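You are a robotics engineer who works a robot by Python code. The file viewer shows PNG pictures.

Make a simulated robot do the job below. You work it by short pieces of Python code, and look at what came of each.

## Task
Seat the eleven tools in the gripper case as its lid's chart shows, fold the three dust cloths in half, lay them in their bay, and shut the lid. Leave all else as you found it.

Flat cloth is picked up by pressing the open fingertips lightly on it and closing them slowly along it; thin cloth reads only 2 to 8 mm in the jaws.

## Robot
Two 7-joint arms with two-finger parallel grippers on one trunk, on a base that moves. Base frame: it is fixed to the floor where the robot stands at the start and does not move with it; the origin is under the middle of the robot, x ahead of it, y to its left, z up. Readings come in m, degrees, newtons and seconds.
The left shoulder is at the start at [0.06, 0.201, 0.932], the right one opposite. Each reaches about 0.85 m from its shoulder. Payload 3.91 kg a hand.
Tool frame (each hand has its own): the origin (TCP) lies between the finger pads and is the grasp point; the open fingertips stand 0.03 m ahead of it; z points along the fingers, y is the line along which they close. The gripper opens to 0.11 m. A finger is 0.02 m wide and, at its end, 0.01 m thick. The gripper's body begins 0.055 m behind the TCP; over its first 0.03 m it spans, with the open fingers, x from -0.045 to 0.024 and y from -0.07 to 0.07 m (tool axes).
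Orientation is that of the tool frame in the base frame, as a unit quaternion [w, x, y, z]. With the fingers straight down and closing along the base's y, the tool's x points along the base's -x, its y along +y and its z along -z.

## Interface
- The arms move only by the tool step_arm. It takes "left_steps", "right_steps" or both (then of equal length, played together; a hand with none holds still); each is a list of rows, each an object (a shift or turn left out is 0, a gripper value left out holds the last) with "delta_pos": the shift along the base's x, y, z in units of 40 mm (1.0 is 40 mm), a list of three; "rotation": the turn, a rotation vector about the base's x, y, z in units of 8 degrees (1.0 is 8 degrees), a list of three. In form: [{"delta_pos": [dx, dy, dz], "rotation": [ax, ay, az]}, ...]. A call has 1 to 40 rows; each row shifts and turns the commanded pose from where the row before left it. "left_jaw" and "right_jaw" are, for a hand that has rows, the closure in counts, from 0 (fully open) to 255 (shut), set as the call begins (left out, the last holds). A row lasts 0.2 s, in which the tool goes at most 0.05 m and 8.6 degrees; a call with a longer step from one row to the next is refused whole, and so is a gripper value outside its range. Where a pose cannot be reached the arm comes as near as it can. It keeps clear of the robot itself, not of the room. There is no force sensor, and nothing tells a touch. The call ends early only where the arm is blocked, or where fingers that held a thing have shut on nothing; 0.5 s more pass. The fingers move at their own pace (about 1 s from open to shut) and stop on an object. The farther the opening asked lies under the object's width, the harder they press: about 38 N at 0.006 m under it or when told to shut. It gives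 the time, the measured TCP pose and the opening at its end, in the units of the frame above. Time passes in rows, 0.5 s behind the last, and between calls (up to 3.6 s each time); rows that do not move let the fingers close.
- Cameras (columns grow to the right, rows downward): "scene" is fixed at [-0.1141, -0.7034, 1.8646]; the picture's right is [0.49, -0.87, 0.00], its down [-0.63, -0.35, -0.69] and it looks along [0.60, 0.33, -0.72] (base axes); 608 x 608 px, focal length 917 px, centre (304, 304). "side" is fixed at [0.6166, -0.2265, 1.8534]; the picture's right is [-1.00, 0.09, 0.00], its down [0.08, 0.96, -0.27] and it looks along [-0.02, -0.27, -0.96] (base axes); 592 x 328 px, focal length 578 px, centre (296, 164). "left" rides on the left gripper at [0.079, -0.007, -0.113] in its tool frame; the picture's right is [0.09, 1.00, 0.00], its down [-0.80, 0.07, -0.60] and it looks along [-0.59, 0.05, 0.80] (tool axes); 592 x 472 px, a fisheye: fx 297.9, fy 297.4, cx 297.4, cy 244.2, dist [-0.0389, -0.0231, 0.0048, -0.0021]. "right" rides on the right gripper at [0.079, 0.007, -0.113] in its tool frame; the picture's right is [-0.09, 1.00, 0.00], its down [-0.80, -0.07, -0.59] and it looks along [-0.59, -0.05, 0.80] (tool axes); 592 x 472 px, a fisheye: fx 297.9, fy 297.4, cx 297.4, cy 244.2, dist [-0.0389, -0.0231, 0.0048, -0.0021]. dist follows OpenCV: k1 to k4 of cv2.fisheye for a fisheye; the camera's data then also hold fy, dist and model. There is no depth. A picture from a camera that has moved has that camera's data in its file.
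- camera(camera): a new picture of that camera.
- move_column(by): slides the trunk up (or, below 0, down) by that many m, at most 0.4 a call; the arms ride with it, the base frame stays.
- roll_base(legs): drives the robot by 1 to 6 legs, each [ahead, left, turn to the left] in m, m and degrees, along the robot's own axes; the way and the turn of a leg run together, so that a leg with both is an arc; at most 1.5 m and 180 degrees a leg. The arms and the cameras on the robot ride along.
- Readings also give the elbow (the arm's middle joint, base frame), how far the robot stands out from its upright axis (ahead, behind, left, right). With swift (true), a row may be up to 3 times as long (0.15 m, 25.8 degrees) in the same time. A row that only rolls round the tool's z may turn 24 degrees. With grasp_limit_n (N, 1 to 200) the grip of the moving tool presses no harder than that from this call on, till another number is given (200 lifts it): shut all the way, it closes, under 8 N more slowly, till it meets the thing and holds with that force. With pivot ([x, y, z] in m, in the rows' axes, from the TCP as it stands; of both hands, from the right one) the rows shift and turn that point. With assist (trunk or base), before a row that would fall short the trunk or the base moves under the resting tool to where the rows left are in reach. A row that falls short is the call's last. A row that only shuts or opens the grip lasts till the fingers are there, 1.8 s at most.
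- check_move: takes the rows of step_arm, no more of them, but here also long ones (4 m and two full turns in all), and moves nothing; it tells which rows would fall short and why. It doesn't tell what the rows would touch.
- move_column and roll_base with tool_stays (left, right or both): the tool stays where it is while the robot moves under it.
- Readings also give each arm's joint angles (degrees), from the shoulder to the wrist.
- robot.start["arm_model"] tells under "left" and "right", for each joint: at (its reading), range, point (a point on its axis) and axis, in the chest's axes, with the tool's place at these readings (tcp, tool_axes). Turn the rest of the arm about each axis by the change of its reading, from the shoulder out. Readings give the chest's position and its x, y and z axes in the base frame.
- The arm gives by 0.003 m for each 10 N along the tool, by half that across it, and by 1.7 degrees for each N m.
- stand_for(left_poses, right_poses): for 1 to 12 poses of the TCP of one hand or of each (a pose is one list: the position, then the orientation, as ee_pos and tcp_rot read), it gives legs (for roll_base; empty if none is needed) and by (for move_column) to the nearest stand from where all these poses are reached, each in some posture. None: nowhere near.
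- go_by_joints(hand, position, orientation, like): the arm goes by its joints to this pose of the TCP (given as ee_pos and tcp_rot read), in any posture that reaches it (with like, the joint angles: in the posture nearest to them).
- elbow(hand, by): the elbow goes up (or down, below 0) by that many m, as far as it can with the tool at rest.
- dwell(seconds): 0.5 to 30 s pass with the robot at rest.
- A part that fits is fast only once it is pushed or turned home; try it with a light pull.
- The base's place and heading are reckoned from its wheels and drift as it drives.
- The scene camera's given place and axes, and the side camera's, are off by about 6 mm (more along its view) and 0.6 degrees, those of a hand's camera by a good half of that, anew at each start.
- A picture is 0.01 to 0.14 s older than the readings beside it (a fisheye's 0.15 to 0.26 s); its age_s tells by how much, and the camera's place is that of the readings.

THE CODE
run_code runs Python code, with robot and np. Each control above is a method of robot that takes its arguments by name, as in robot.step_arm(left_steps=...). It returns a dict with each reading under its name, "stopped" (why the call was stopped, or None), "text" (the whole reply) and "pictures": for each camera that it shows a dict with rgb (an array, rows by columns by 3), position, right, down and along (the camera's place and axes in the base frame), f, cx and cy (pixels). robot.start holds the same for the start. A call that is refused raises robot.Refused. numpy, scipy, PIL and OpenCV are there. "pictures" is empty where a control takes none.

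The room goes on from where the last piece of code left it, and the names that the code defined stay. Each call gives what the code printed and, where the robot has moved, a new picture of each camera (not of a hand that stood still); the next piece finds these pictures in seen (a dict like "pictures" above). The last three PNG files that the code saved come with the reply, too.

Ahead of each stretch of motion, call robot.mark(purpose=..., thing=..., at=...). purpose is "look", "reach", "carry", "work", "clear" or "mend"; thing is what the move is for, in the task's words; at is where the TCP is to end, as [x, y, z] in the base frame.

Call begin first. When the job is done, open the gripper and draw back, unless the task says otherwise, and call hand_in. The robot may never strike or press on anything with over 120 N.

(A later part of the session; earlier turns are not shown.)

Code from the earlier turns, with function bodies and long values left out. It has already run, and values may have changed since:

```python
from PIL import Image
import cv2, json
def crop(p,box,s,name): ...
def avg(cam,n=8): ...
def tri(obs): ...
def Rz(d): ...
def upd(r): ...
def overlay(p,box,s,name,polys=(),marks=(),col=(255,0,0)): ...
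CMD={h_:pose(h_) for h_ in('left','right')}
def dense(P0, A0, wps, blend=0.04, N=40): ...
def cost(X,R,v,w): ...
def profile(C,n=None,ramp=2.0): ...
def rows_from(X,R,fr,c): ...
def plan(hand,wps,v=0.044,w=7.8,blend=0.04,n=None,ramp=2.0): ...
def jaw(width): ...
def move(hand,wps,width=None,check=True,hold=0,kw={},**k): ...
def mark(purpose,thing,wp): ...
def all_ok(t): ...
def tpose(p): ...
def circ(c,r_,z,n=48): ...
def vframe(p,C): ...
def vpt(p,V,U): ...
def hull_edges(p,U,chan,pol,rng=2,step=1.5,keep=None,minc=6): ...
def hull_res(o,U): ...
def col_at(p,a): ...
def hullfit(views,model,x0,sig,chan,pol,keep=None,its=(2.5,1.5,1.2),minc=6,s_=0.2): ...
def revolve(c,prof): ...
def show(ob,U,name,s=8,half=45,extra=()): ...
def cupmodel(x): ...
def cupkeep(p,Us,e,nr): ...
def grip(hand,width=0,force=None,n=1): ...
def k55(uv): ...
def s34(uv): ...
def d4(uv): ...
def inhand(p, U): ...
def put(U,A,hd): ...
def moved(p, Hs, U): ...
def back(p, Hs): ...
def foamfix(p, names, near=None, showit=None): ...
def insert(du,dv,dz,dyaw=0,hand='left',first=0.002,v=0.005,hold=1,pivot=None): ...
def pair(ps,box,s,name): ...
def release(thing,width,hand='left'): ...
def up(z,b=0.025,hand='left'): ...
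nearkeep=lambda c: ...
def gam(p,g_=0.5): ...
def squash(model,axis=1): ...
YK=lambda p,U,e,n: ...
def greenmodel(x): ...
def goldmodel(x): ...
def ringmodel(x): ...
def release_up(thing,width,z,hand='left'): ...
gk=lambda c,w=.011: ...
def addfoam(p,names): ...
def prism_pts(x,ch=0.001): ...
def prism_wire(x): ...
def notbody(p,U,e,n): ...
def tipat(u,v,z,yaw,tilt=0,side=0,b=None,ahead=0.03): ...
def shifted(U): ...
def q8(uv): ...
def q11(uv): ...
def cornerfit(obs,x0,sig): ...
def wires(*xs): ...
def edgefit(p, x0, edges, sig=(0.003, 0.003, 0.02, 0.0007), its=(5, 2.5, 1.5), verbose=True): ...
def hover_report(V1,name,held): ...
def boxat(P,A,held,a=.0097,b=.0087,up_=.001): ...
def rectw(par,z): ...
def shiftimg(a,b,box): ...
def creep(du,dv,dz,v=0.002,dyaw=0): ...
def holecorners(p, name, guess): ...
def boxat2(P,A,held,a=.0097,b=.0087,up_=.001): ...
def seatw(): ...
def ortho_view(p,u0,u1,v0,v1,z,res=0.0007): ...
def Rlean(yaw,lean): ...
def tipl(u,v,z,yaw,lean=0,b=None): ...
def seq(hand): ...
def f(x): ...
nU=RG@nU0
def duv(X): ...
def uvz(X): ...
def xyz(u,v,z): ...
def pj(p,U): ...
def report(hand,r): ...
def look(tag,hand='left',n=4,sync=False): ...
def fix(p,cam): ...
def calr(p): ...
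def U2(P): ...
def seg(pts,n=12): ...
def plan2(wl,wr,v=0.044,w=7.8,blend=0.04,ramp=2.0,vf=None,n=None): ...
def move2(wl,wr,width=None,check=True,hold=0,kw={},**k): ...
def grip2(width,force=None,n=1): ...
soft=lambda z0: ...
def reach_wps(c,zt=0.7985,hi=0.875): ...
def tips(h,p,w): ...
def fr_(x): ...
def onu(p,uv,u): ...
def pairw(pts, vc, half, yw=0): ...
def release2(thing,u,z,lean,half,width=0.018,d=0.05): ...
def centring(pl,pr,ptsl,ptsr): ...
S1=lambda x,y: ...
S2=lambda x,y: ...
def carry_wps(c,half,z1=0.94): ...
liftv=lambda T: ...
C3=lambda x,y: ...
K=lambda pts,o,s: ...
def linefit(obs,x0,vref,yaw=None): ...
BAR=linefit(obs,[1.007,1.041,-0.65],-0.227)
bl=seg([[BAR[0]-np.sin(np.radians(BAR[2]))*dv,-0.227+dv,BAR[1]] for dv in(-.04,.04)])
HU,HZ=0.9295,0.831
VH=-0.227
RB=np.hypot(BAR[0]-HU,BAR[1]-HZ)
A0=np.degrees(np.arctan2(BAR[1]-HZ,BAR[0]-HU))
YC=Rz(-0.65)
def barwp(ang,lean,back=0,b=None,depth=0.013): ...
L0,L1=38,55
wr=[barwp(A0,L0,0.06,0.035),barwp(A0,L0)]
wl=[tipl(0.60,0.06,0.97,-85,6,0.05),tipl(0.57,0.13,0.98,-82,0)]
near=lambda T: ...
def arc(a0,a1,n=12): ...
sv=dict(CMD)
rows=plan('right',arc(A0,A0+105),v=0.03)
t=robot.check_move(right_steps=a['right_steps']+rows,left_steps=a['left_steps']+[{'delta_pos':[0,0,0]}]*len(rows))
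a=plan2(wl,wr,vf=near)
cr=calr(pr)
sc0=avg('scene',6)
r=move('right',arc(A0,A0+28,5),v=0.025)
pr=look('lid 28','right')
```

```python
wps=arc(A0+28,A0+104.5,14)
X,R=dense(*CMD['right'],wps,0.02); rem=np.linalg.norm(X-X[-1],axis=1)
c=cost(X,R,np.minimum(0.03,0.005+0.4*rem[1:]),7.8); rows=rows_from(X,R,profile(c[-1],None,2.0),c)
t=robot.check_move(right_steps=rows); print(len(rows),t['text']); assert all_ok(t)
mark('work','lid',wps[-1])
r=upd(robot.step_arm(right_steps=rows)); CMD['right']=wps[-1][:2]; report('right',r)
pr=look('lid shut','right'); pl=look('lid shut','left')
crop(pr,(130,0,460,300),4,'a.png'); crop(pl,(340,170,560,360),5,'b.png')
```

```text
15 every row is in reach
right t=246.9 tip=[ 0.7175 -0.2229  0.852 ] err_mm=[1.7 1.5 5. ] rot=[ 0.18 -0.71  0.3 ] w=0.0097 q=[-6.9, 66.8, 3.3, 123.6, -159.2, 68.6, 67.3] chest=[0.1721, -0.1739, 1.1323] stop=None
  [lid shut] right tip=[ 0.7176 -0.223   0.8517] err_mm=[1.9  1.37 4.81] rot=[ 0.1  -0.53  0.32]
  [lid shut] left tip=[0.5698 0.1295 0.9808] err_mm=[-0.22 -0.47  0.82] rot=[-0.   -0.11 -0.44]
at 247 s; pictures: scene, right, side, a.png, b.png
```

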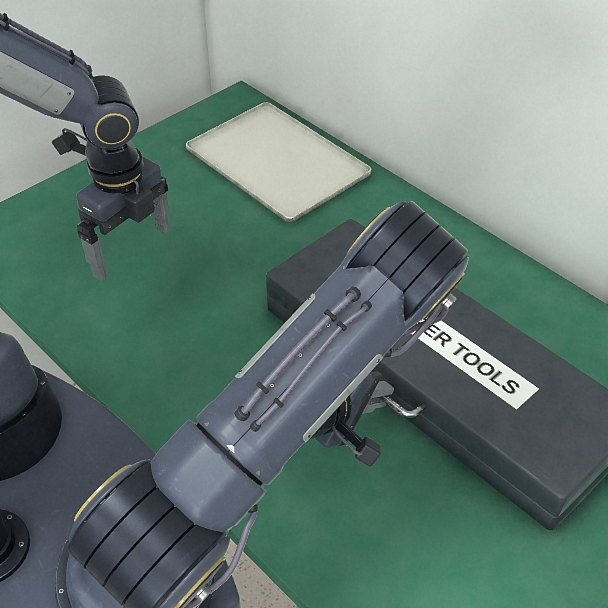

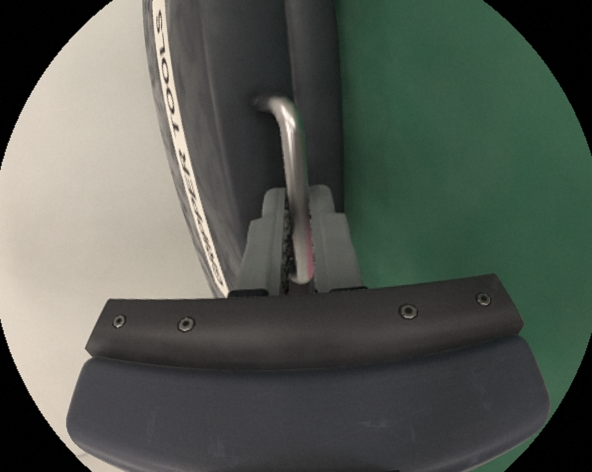

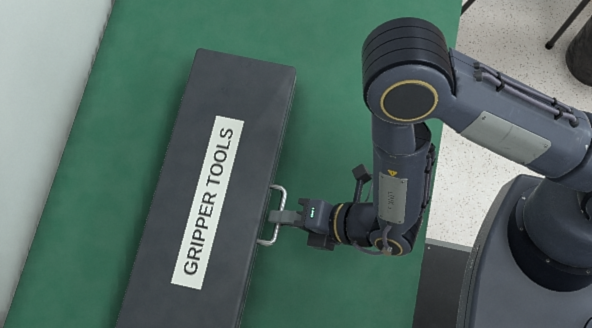

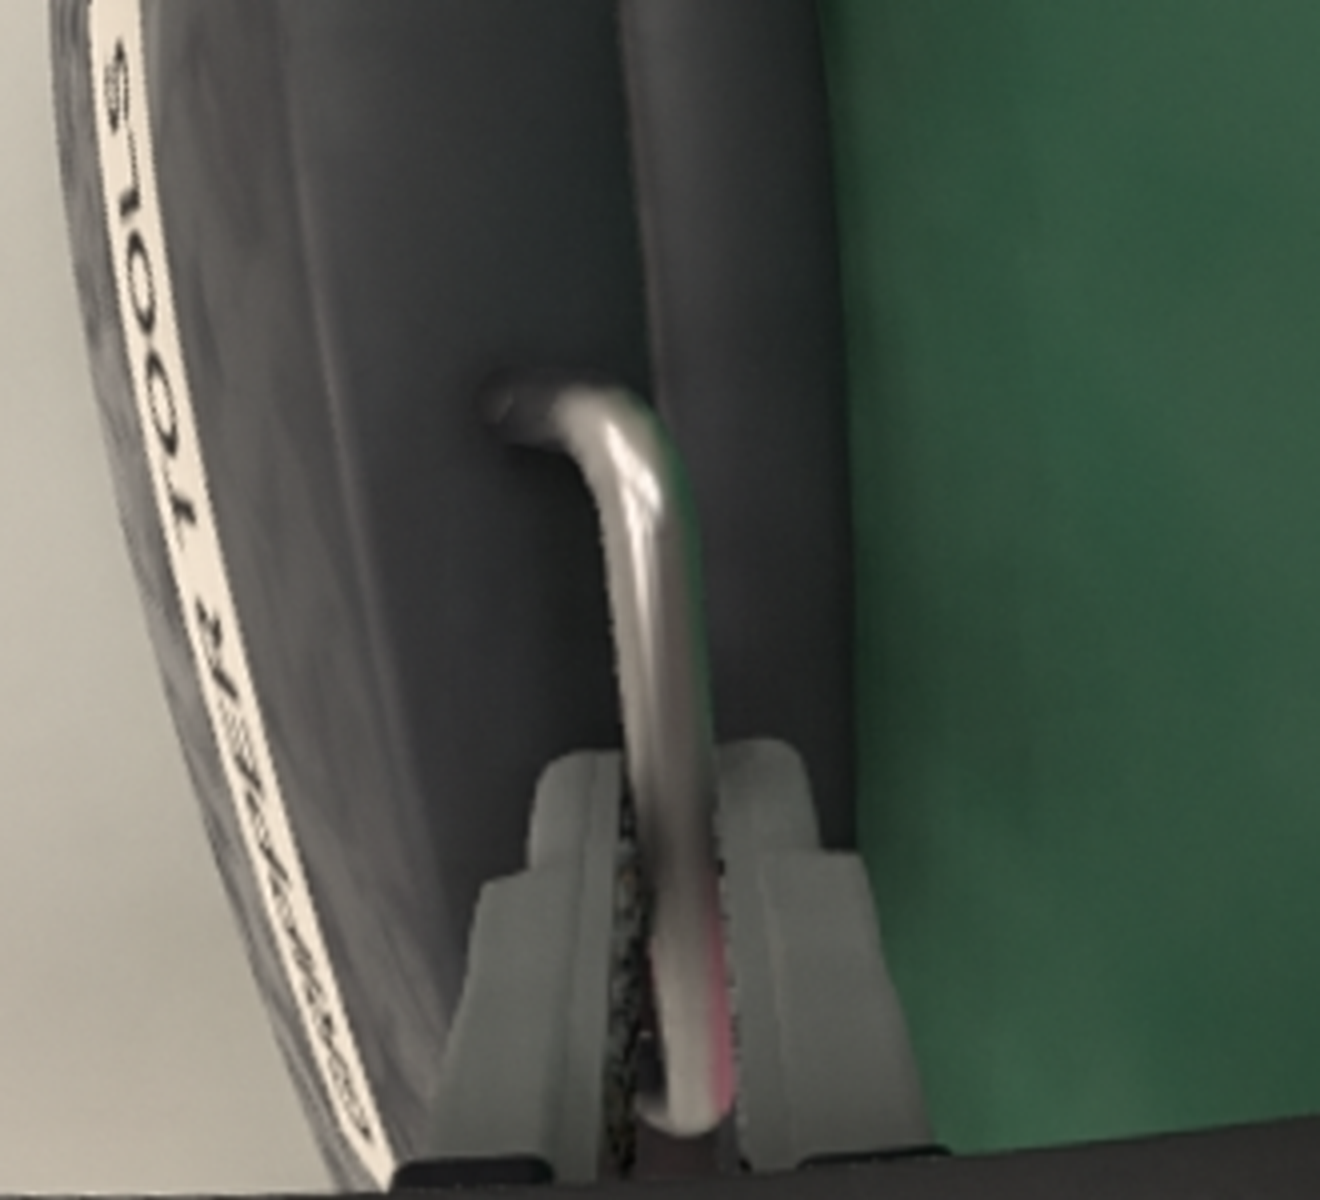

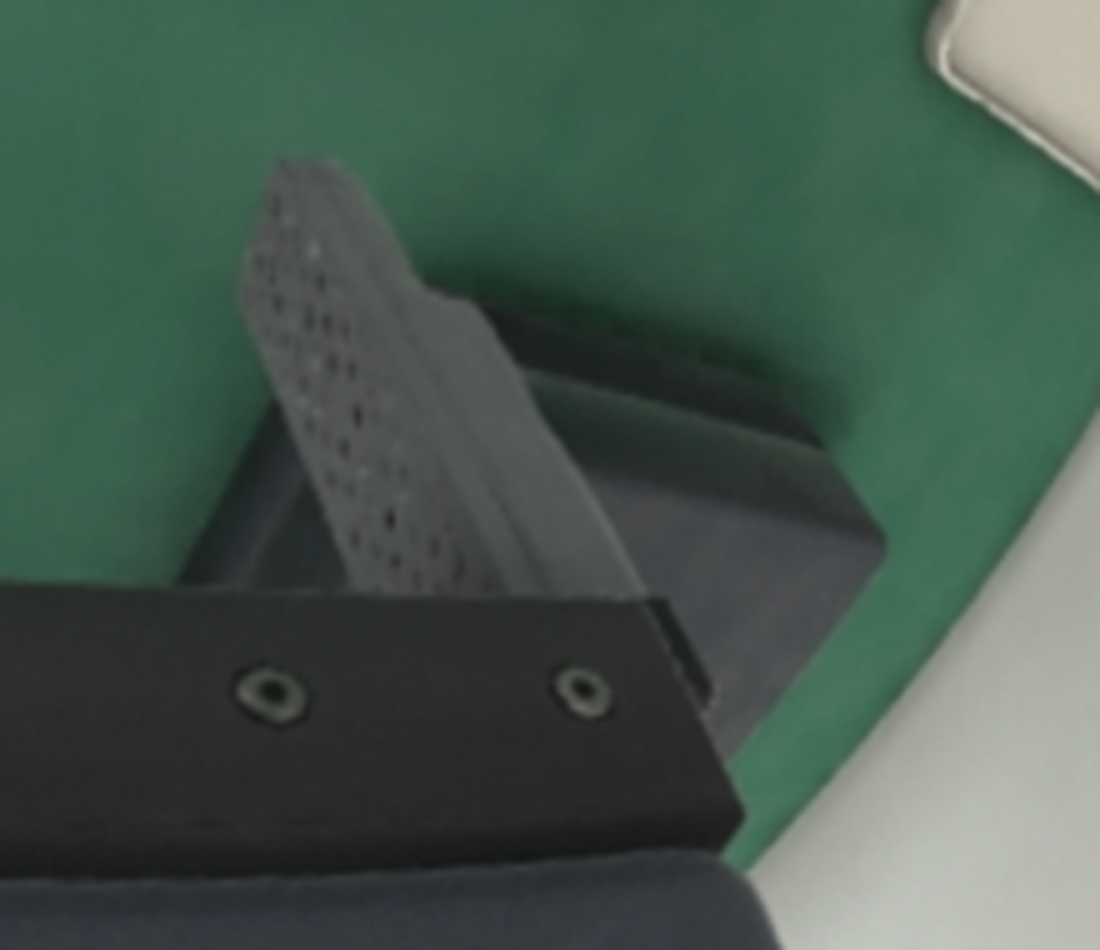

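```python
w1=[barwp(A0+103.5,L1-3,0.05)]
w2=[tipl(0.63,-0.30,0.99,88,15)]
mark('clear','lid handle',w2[-1])
rows=[{'delta_pos':[0,0,0]}]+plan('right',w1,v=0.022)
r=upd(robot.step_arm(right_steps=rows,right_jaw=jaw(0.032))); CMD['right']=w1[-1][:2]; report('right',r)
assert not r['stopped']
pr1=look('let go','right')
r=move('right',w2,width=0.11,v=0.035)
pr=look('end','right')
sc1=avg('scene',8); sd1=avg('side',8)
crop(sc1,(250,200,608,540),3.6,'a.png'); crop(pr1,(120,0,480,300),3.6,'b.png')
```

```text
right t=249.1 tip=[ 0.6758 -0.225   0.8809] err_mm=[-0.4 -0.8  0.1] rot=[ 0.06  0.16 -0.22] w=0.0318 q=[-9.1, 59.9, 6.1, 132.6, -152.8, 68.0, 66.4] chest=[0.1721, -0.1744, 1.132] stop=None
  [let go] right tip=[ 0.6759 -0.2252  0.8807] err_mm=[-0.28 -0.99  0.05] rot=[-0.    0.29 -0.15]
right t=251.6 tip=[ 0.6297 -0.3008  0.9901] err_mm=[-0.3 -0.8  0.1] rot=[-0.01 -0.08 -0.24] w=0.11 q=[-9.3, 19.1, 1.0, 123.2, -43.3, 33.2, -45.0] chest=[0.1716, -0.1745, 1.1311] stop=None
  [end] right tip=[ 0.6295 -0.3009  0.99  ] err_mm=[-0.46 -0.83  0.06] rot=[-0.04  0.15 -0.27]
at 252 s; pictures: scene, right, side, a.png, b.png
```

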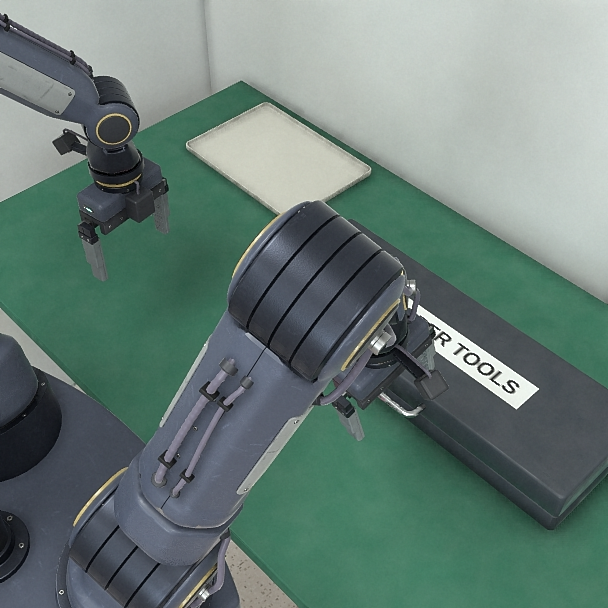

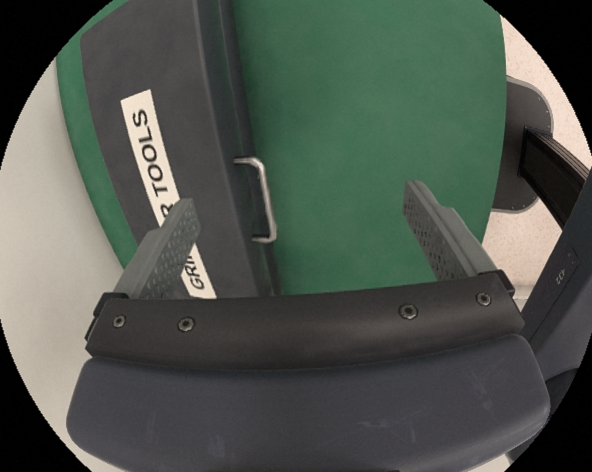

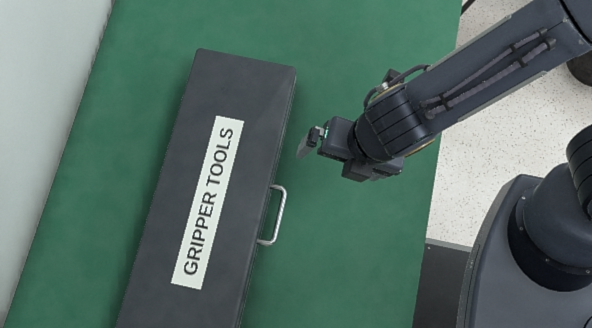

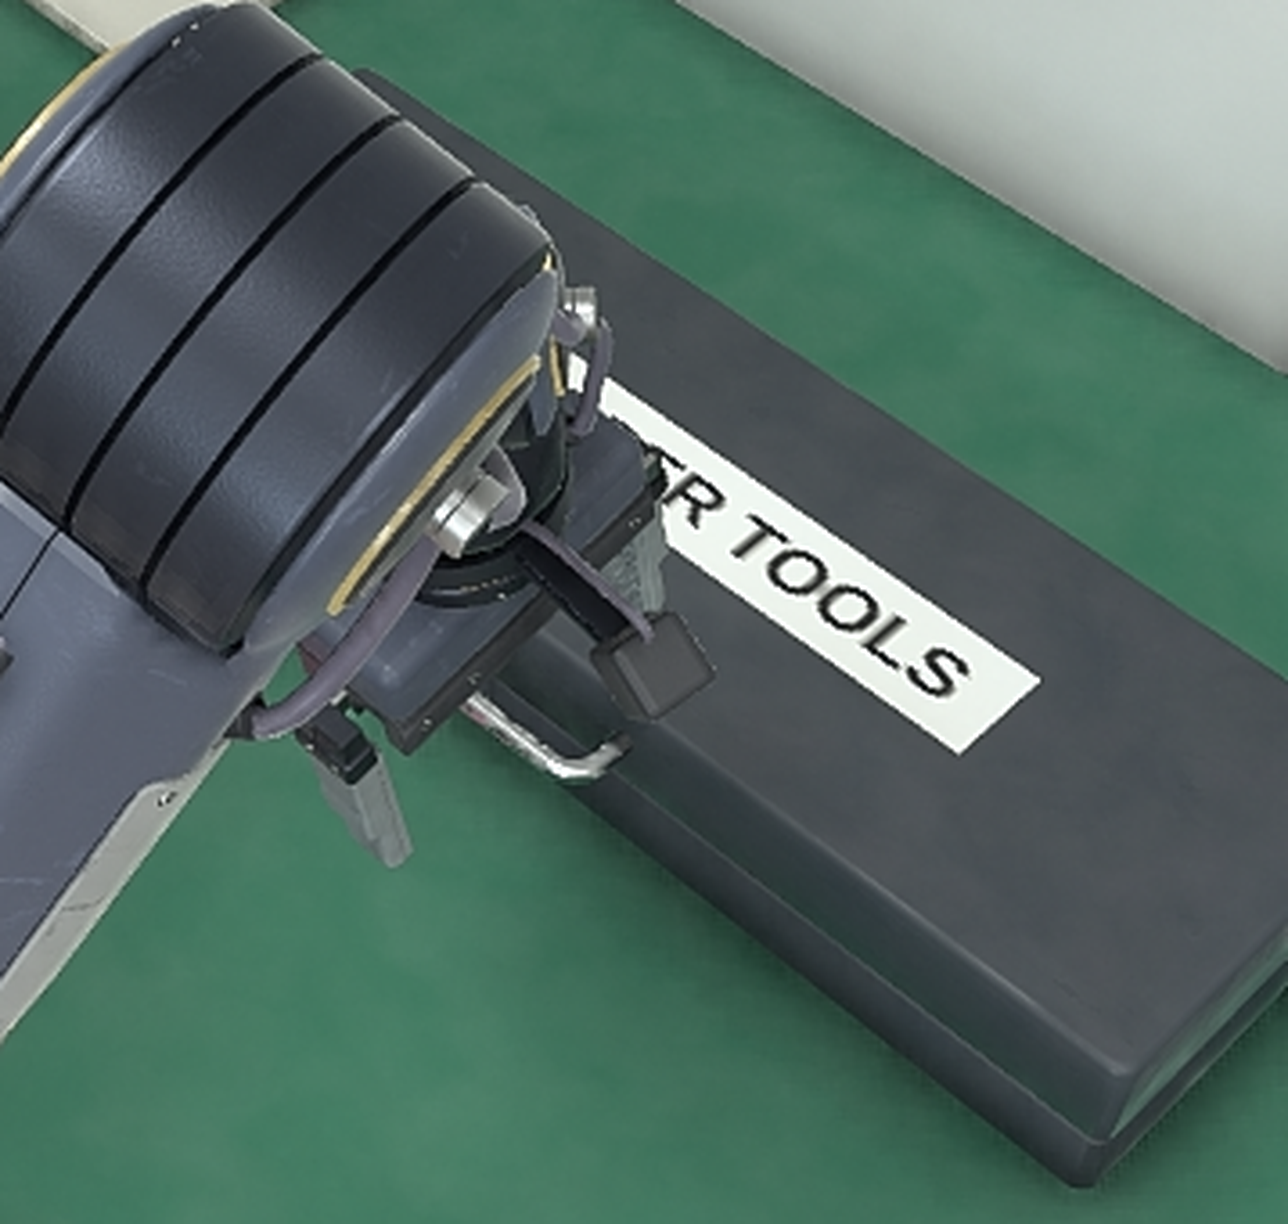

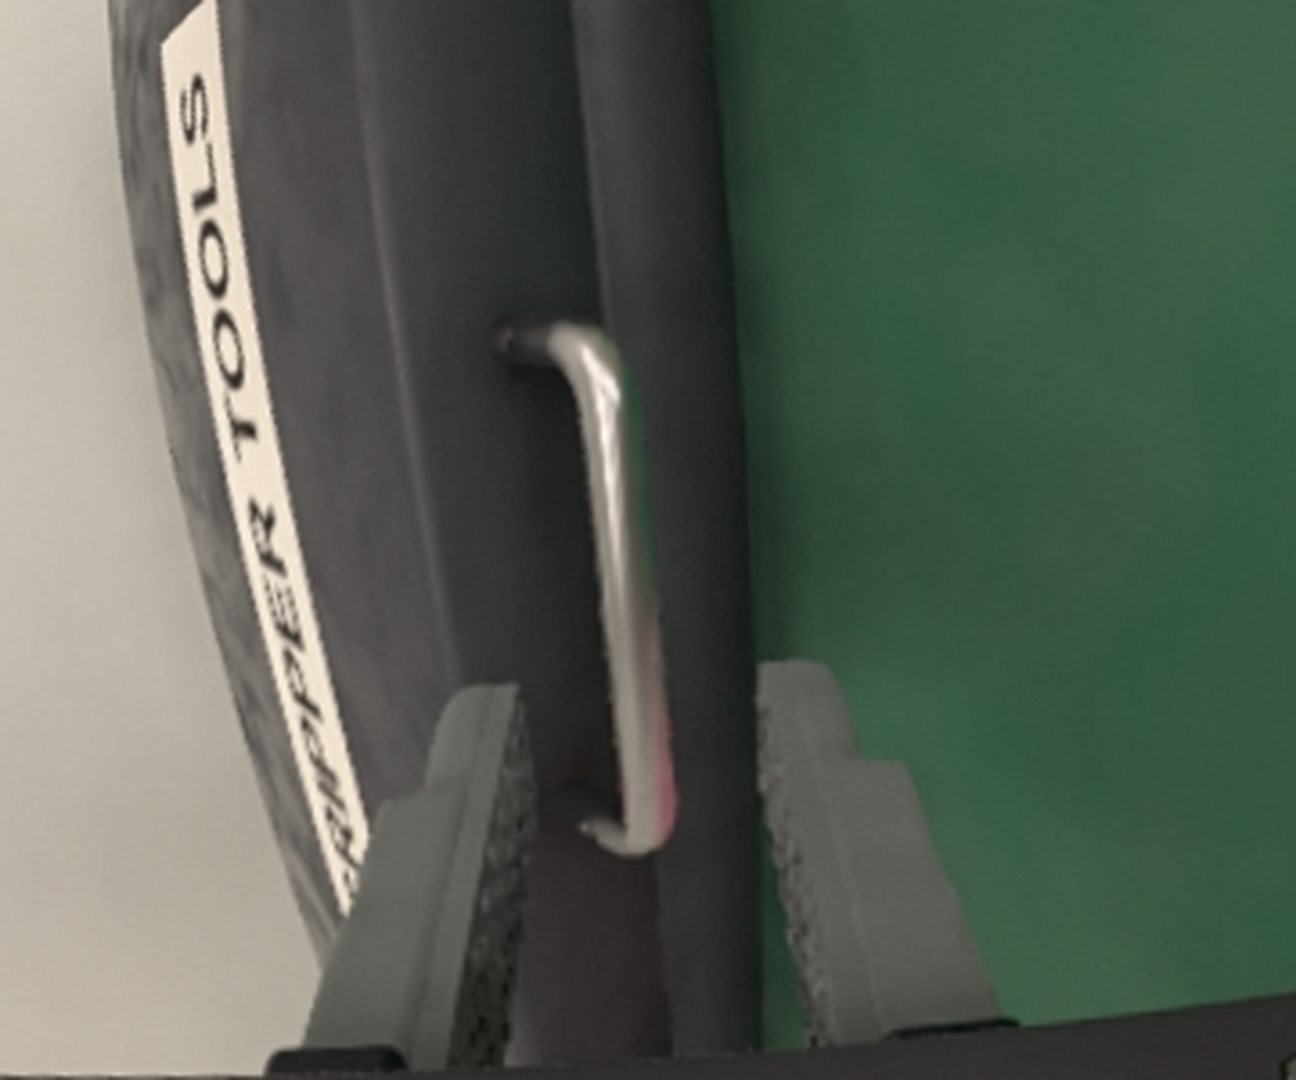

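```python
sc=fix(sc1,'scene'); sd=fix(sd1,'side'); cr=calr(pr)
def sub(p,uv): return cv2.cornerSubPix(p['rgb'].astype(np.float32).mean(2),np.array([[uv]],np.float32),(4,4),(-1,-1),(3,40,0.001))[0,0]
for nm,a_,b_,c_ in (('label far',(539,388.5),(215.5,115.5),(120.5,99.5)),('label near',(516.5,409),(243,121),(150.5,89.5))):
    X,e=tri([(sc,sub(sc,a_)),(sd,sub(sd,b_))]); X2,e2=tri([(sc,sub(sc,a_)),(sd,sub(sd,b_)),(cr,sub(cr,c_))]); print(nm,uvz(X),uvz(X2),e2)
i1=Image.fromarray(sc0['rgb']).crop((500,440,608,540)).resize((648,600),Image.BICUBIC); i2=Image.fromarray(sc1['rgb']).crop((500,440,608,540)).resize((648,600),Image.BICUBIC)
o=Image.new('RGB',(1296,600)); o.paste(i1,(0,0)); o.paste(i2,(648,0)); o=o.point(lambda x:int(255*(x/255)**0.7)); o.save('a.png')
```

```text
label far [ 0.8567 -0.3752  0.8793] [ 0.857  -0.3758  0.8769] [array([0.4, 1.2]), array([0.2, 0.3]), array([-1. ,  1.2])]
label near [ 0.8058 -0.3748  0.8797] [ 0.8058 -0.3755  0.8778] [array([0.3, 1.1]), array([0.2, 0.1]), array([-1.1,  1.3])]
at 252 s; pictures: a.png
```

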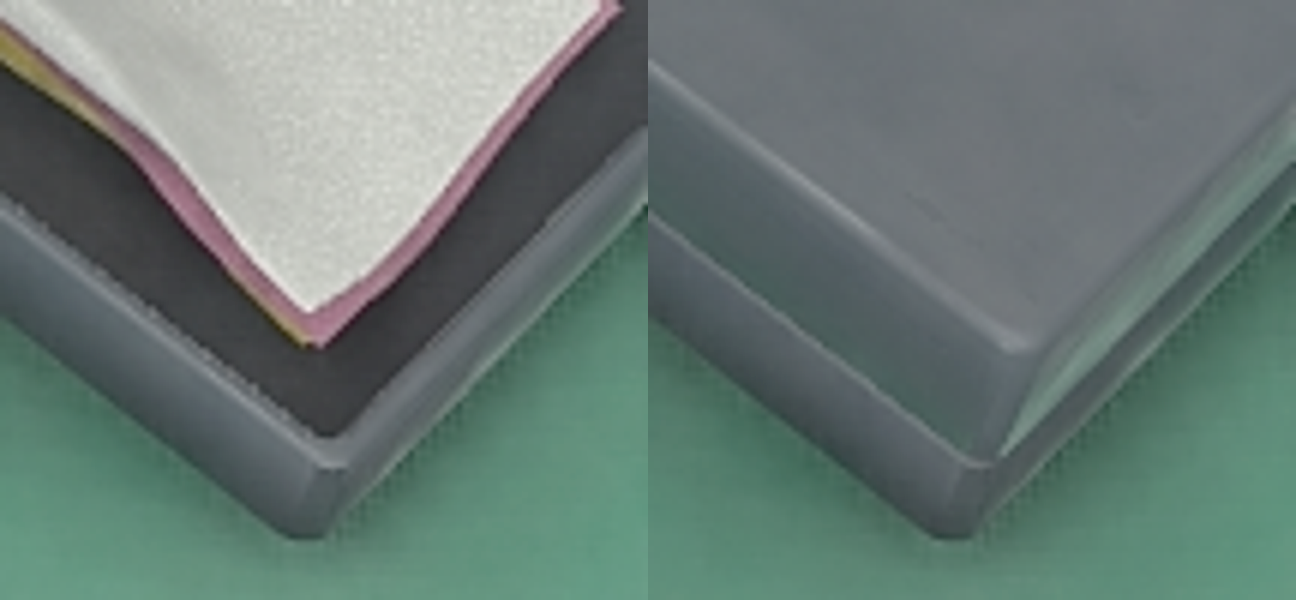

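Request:
hand_in()

```text
Handed in.
```

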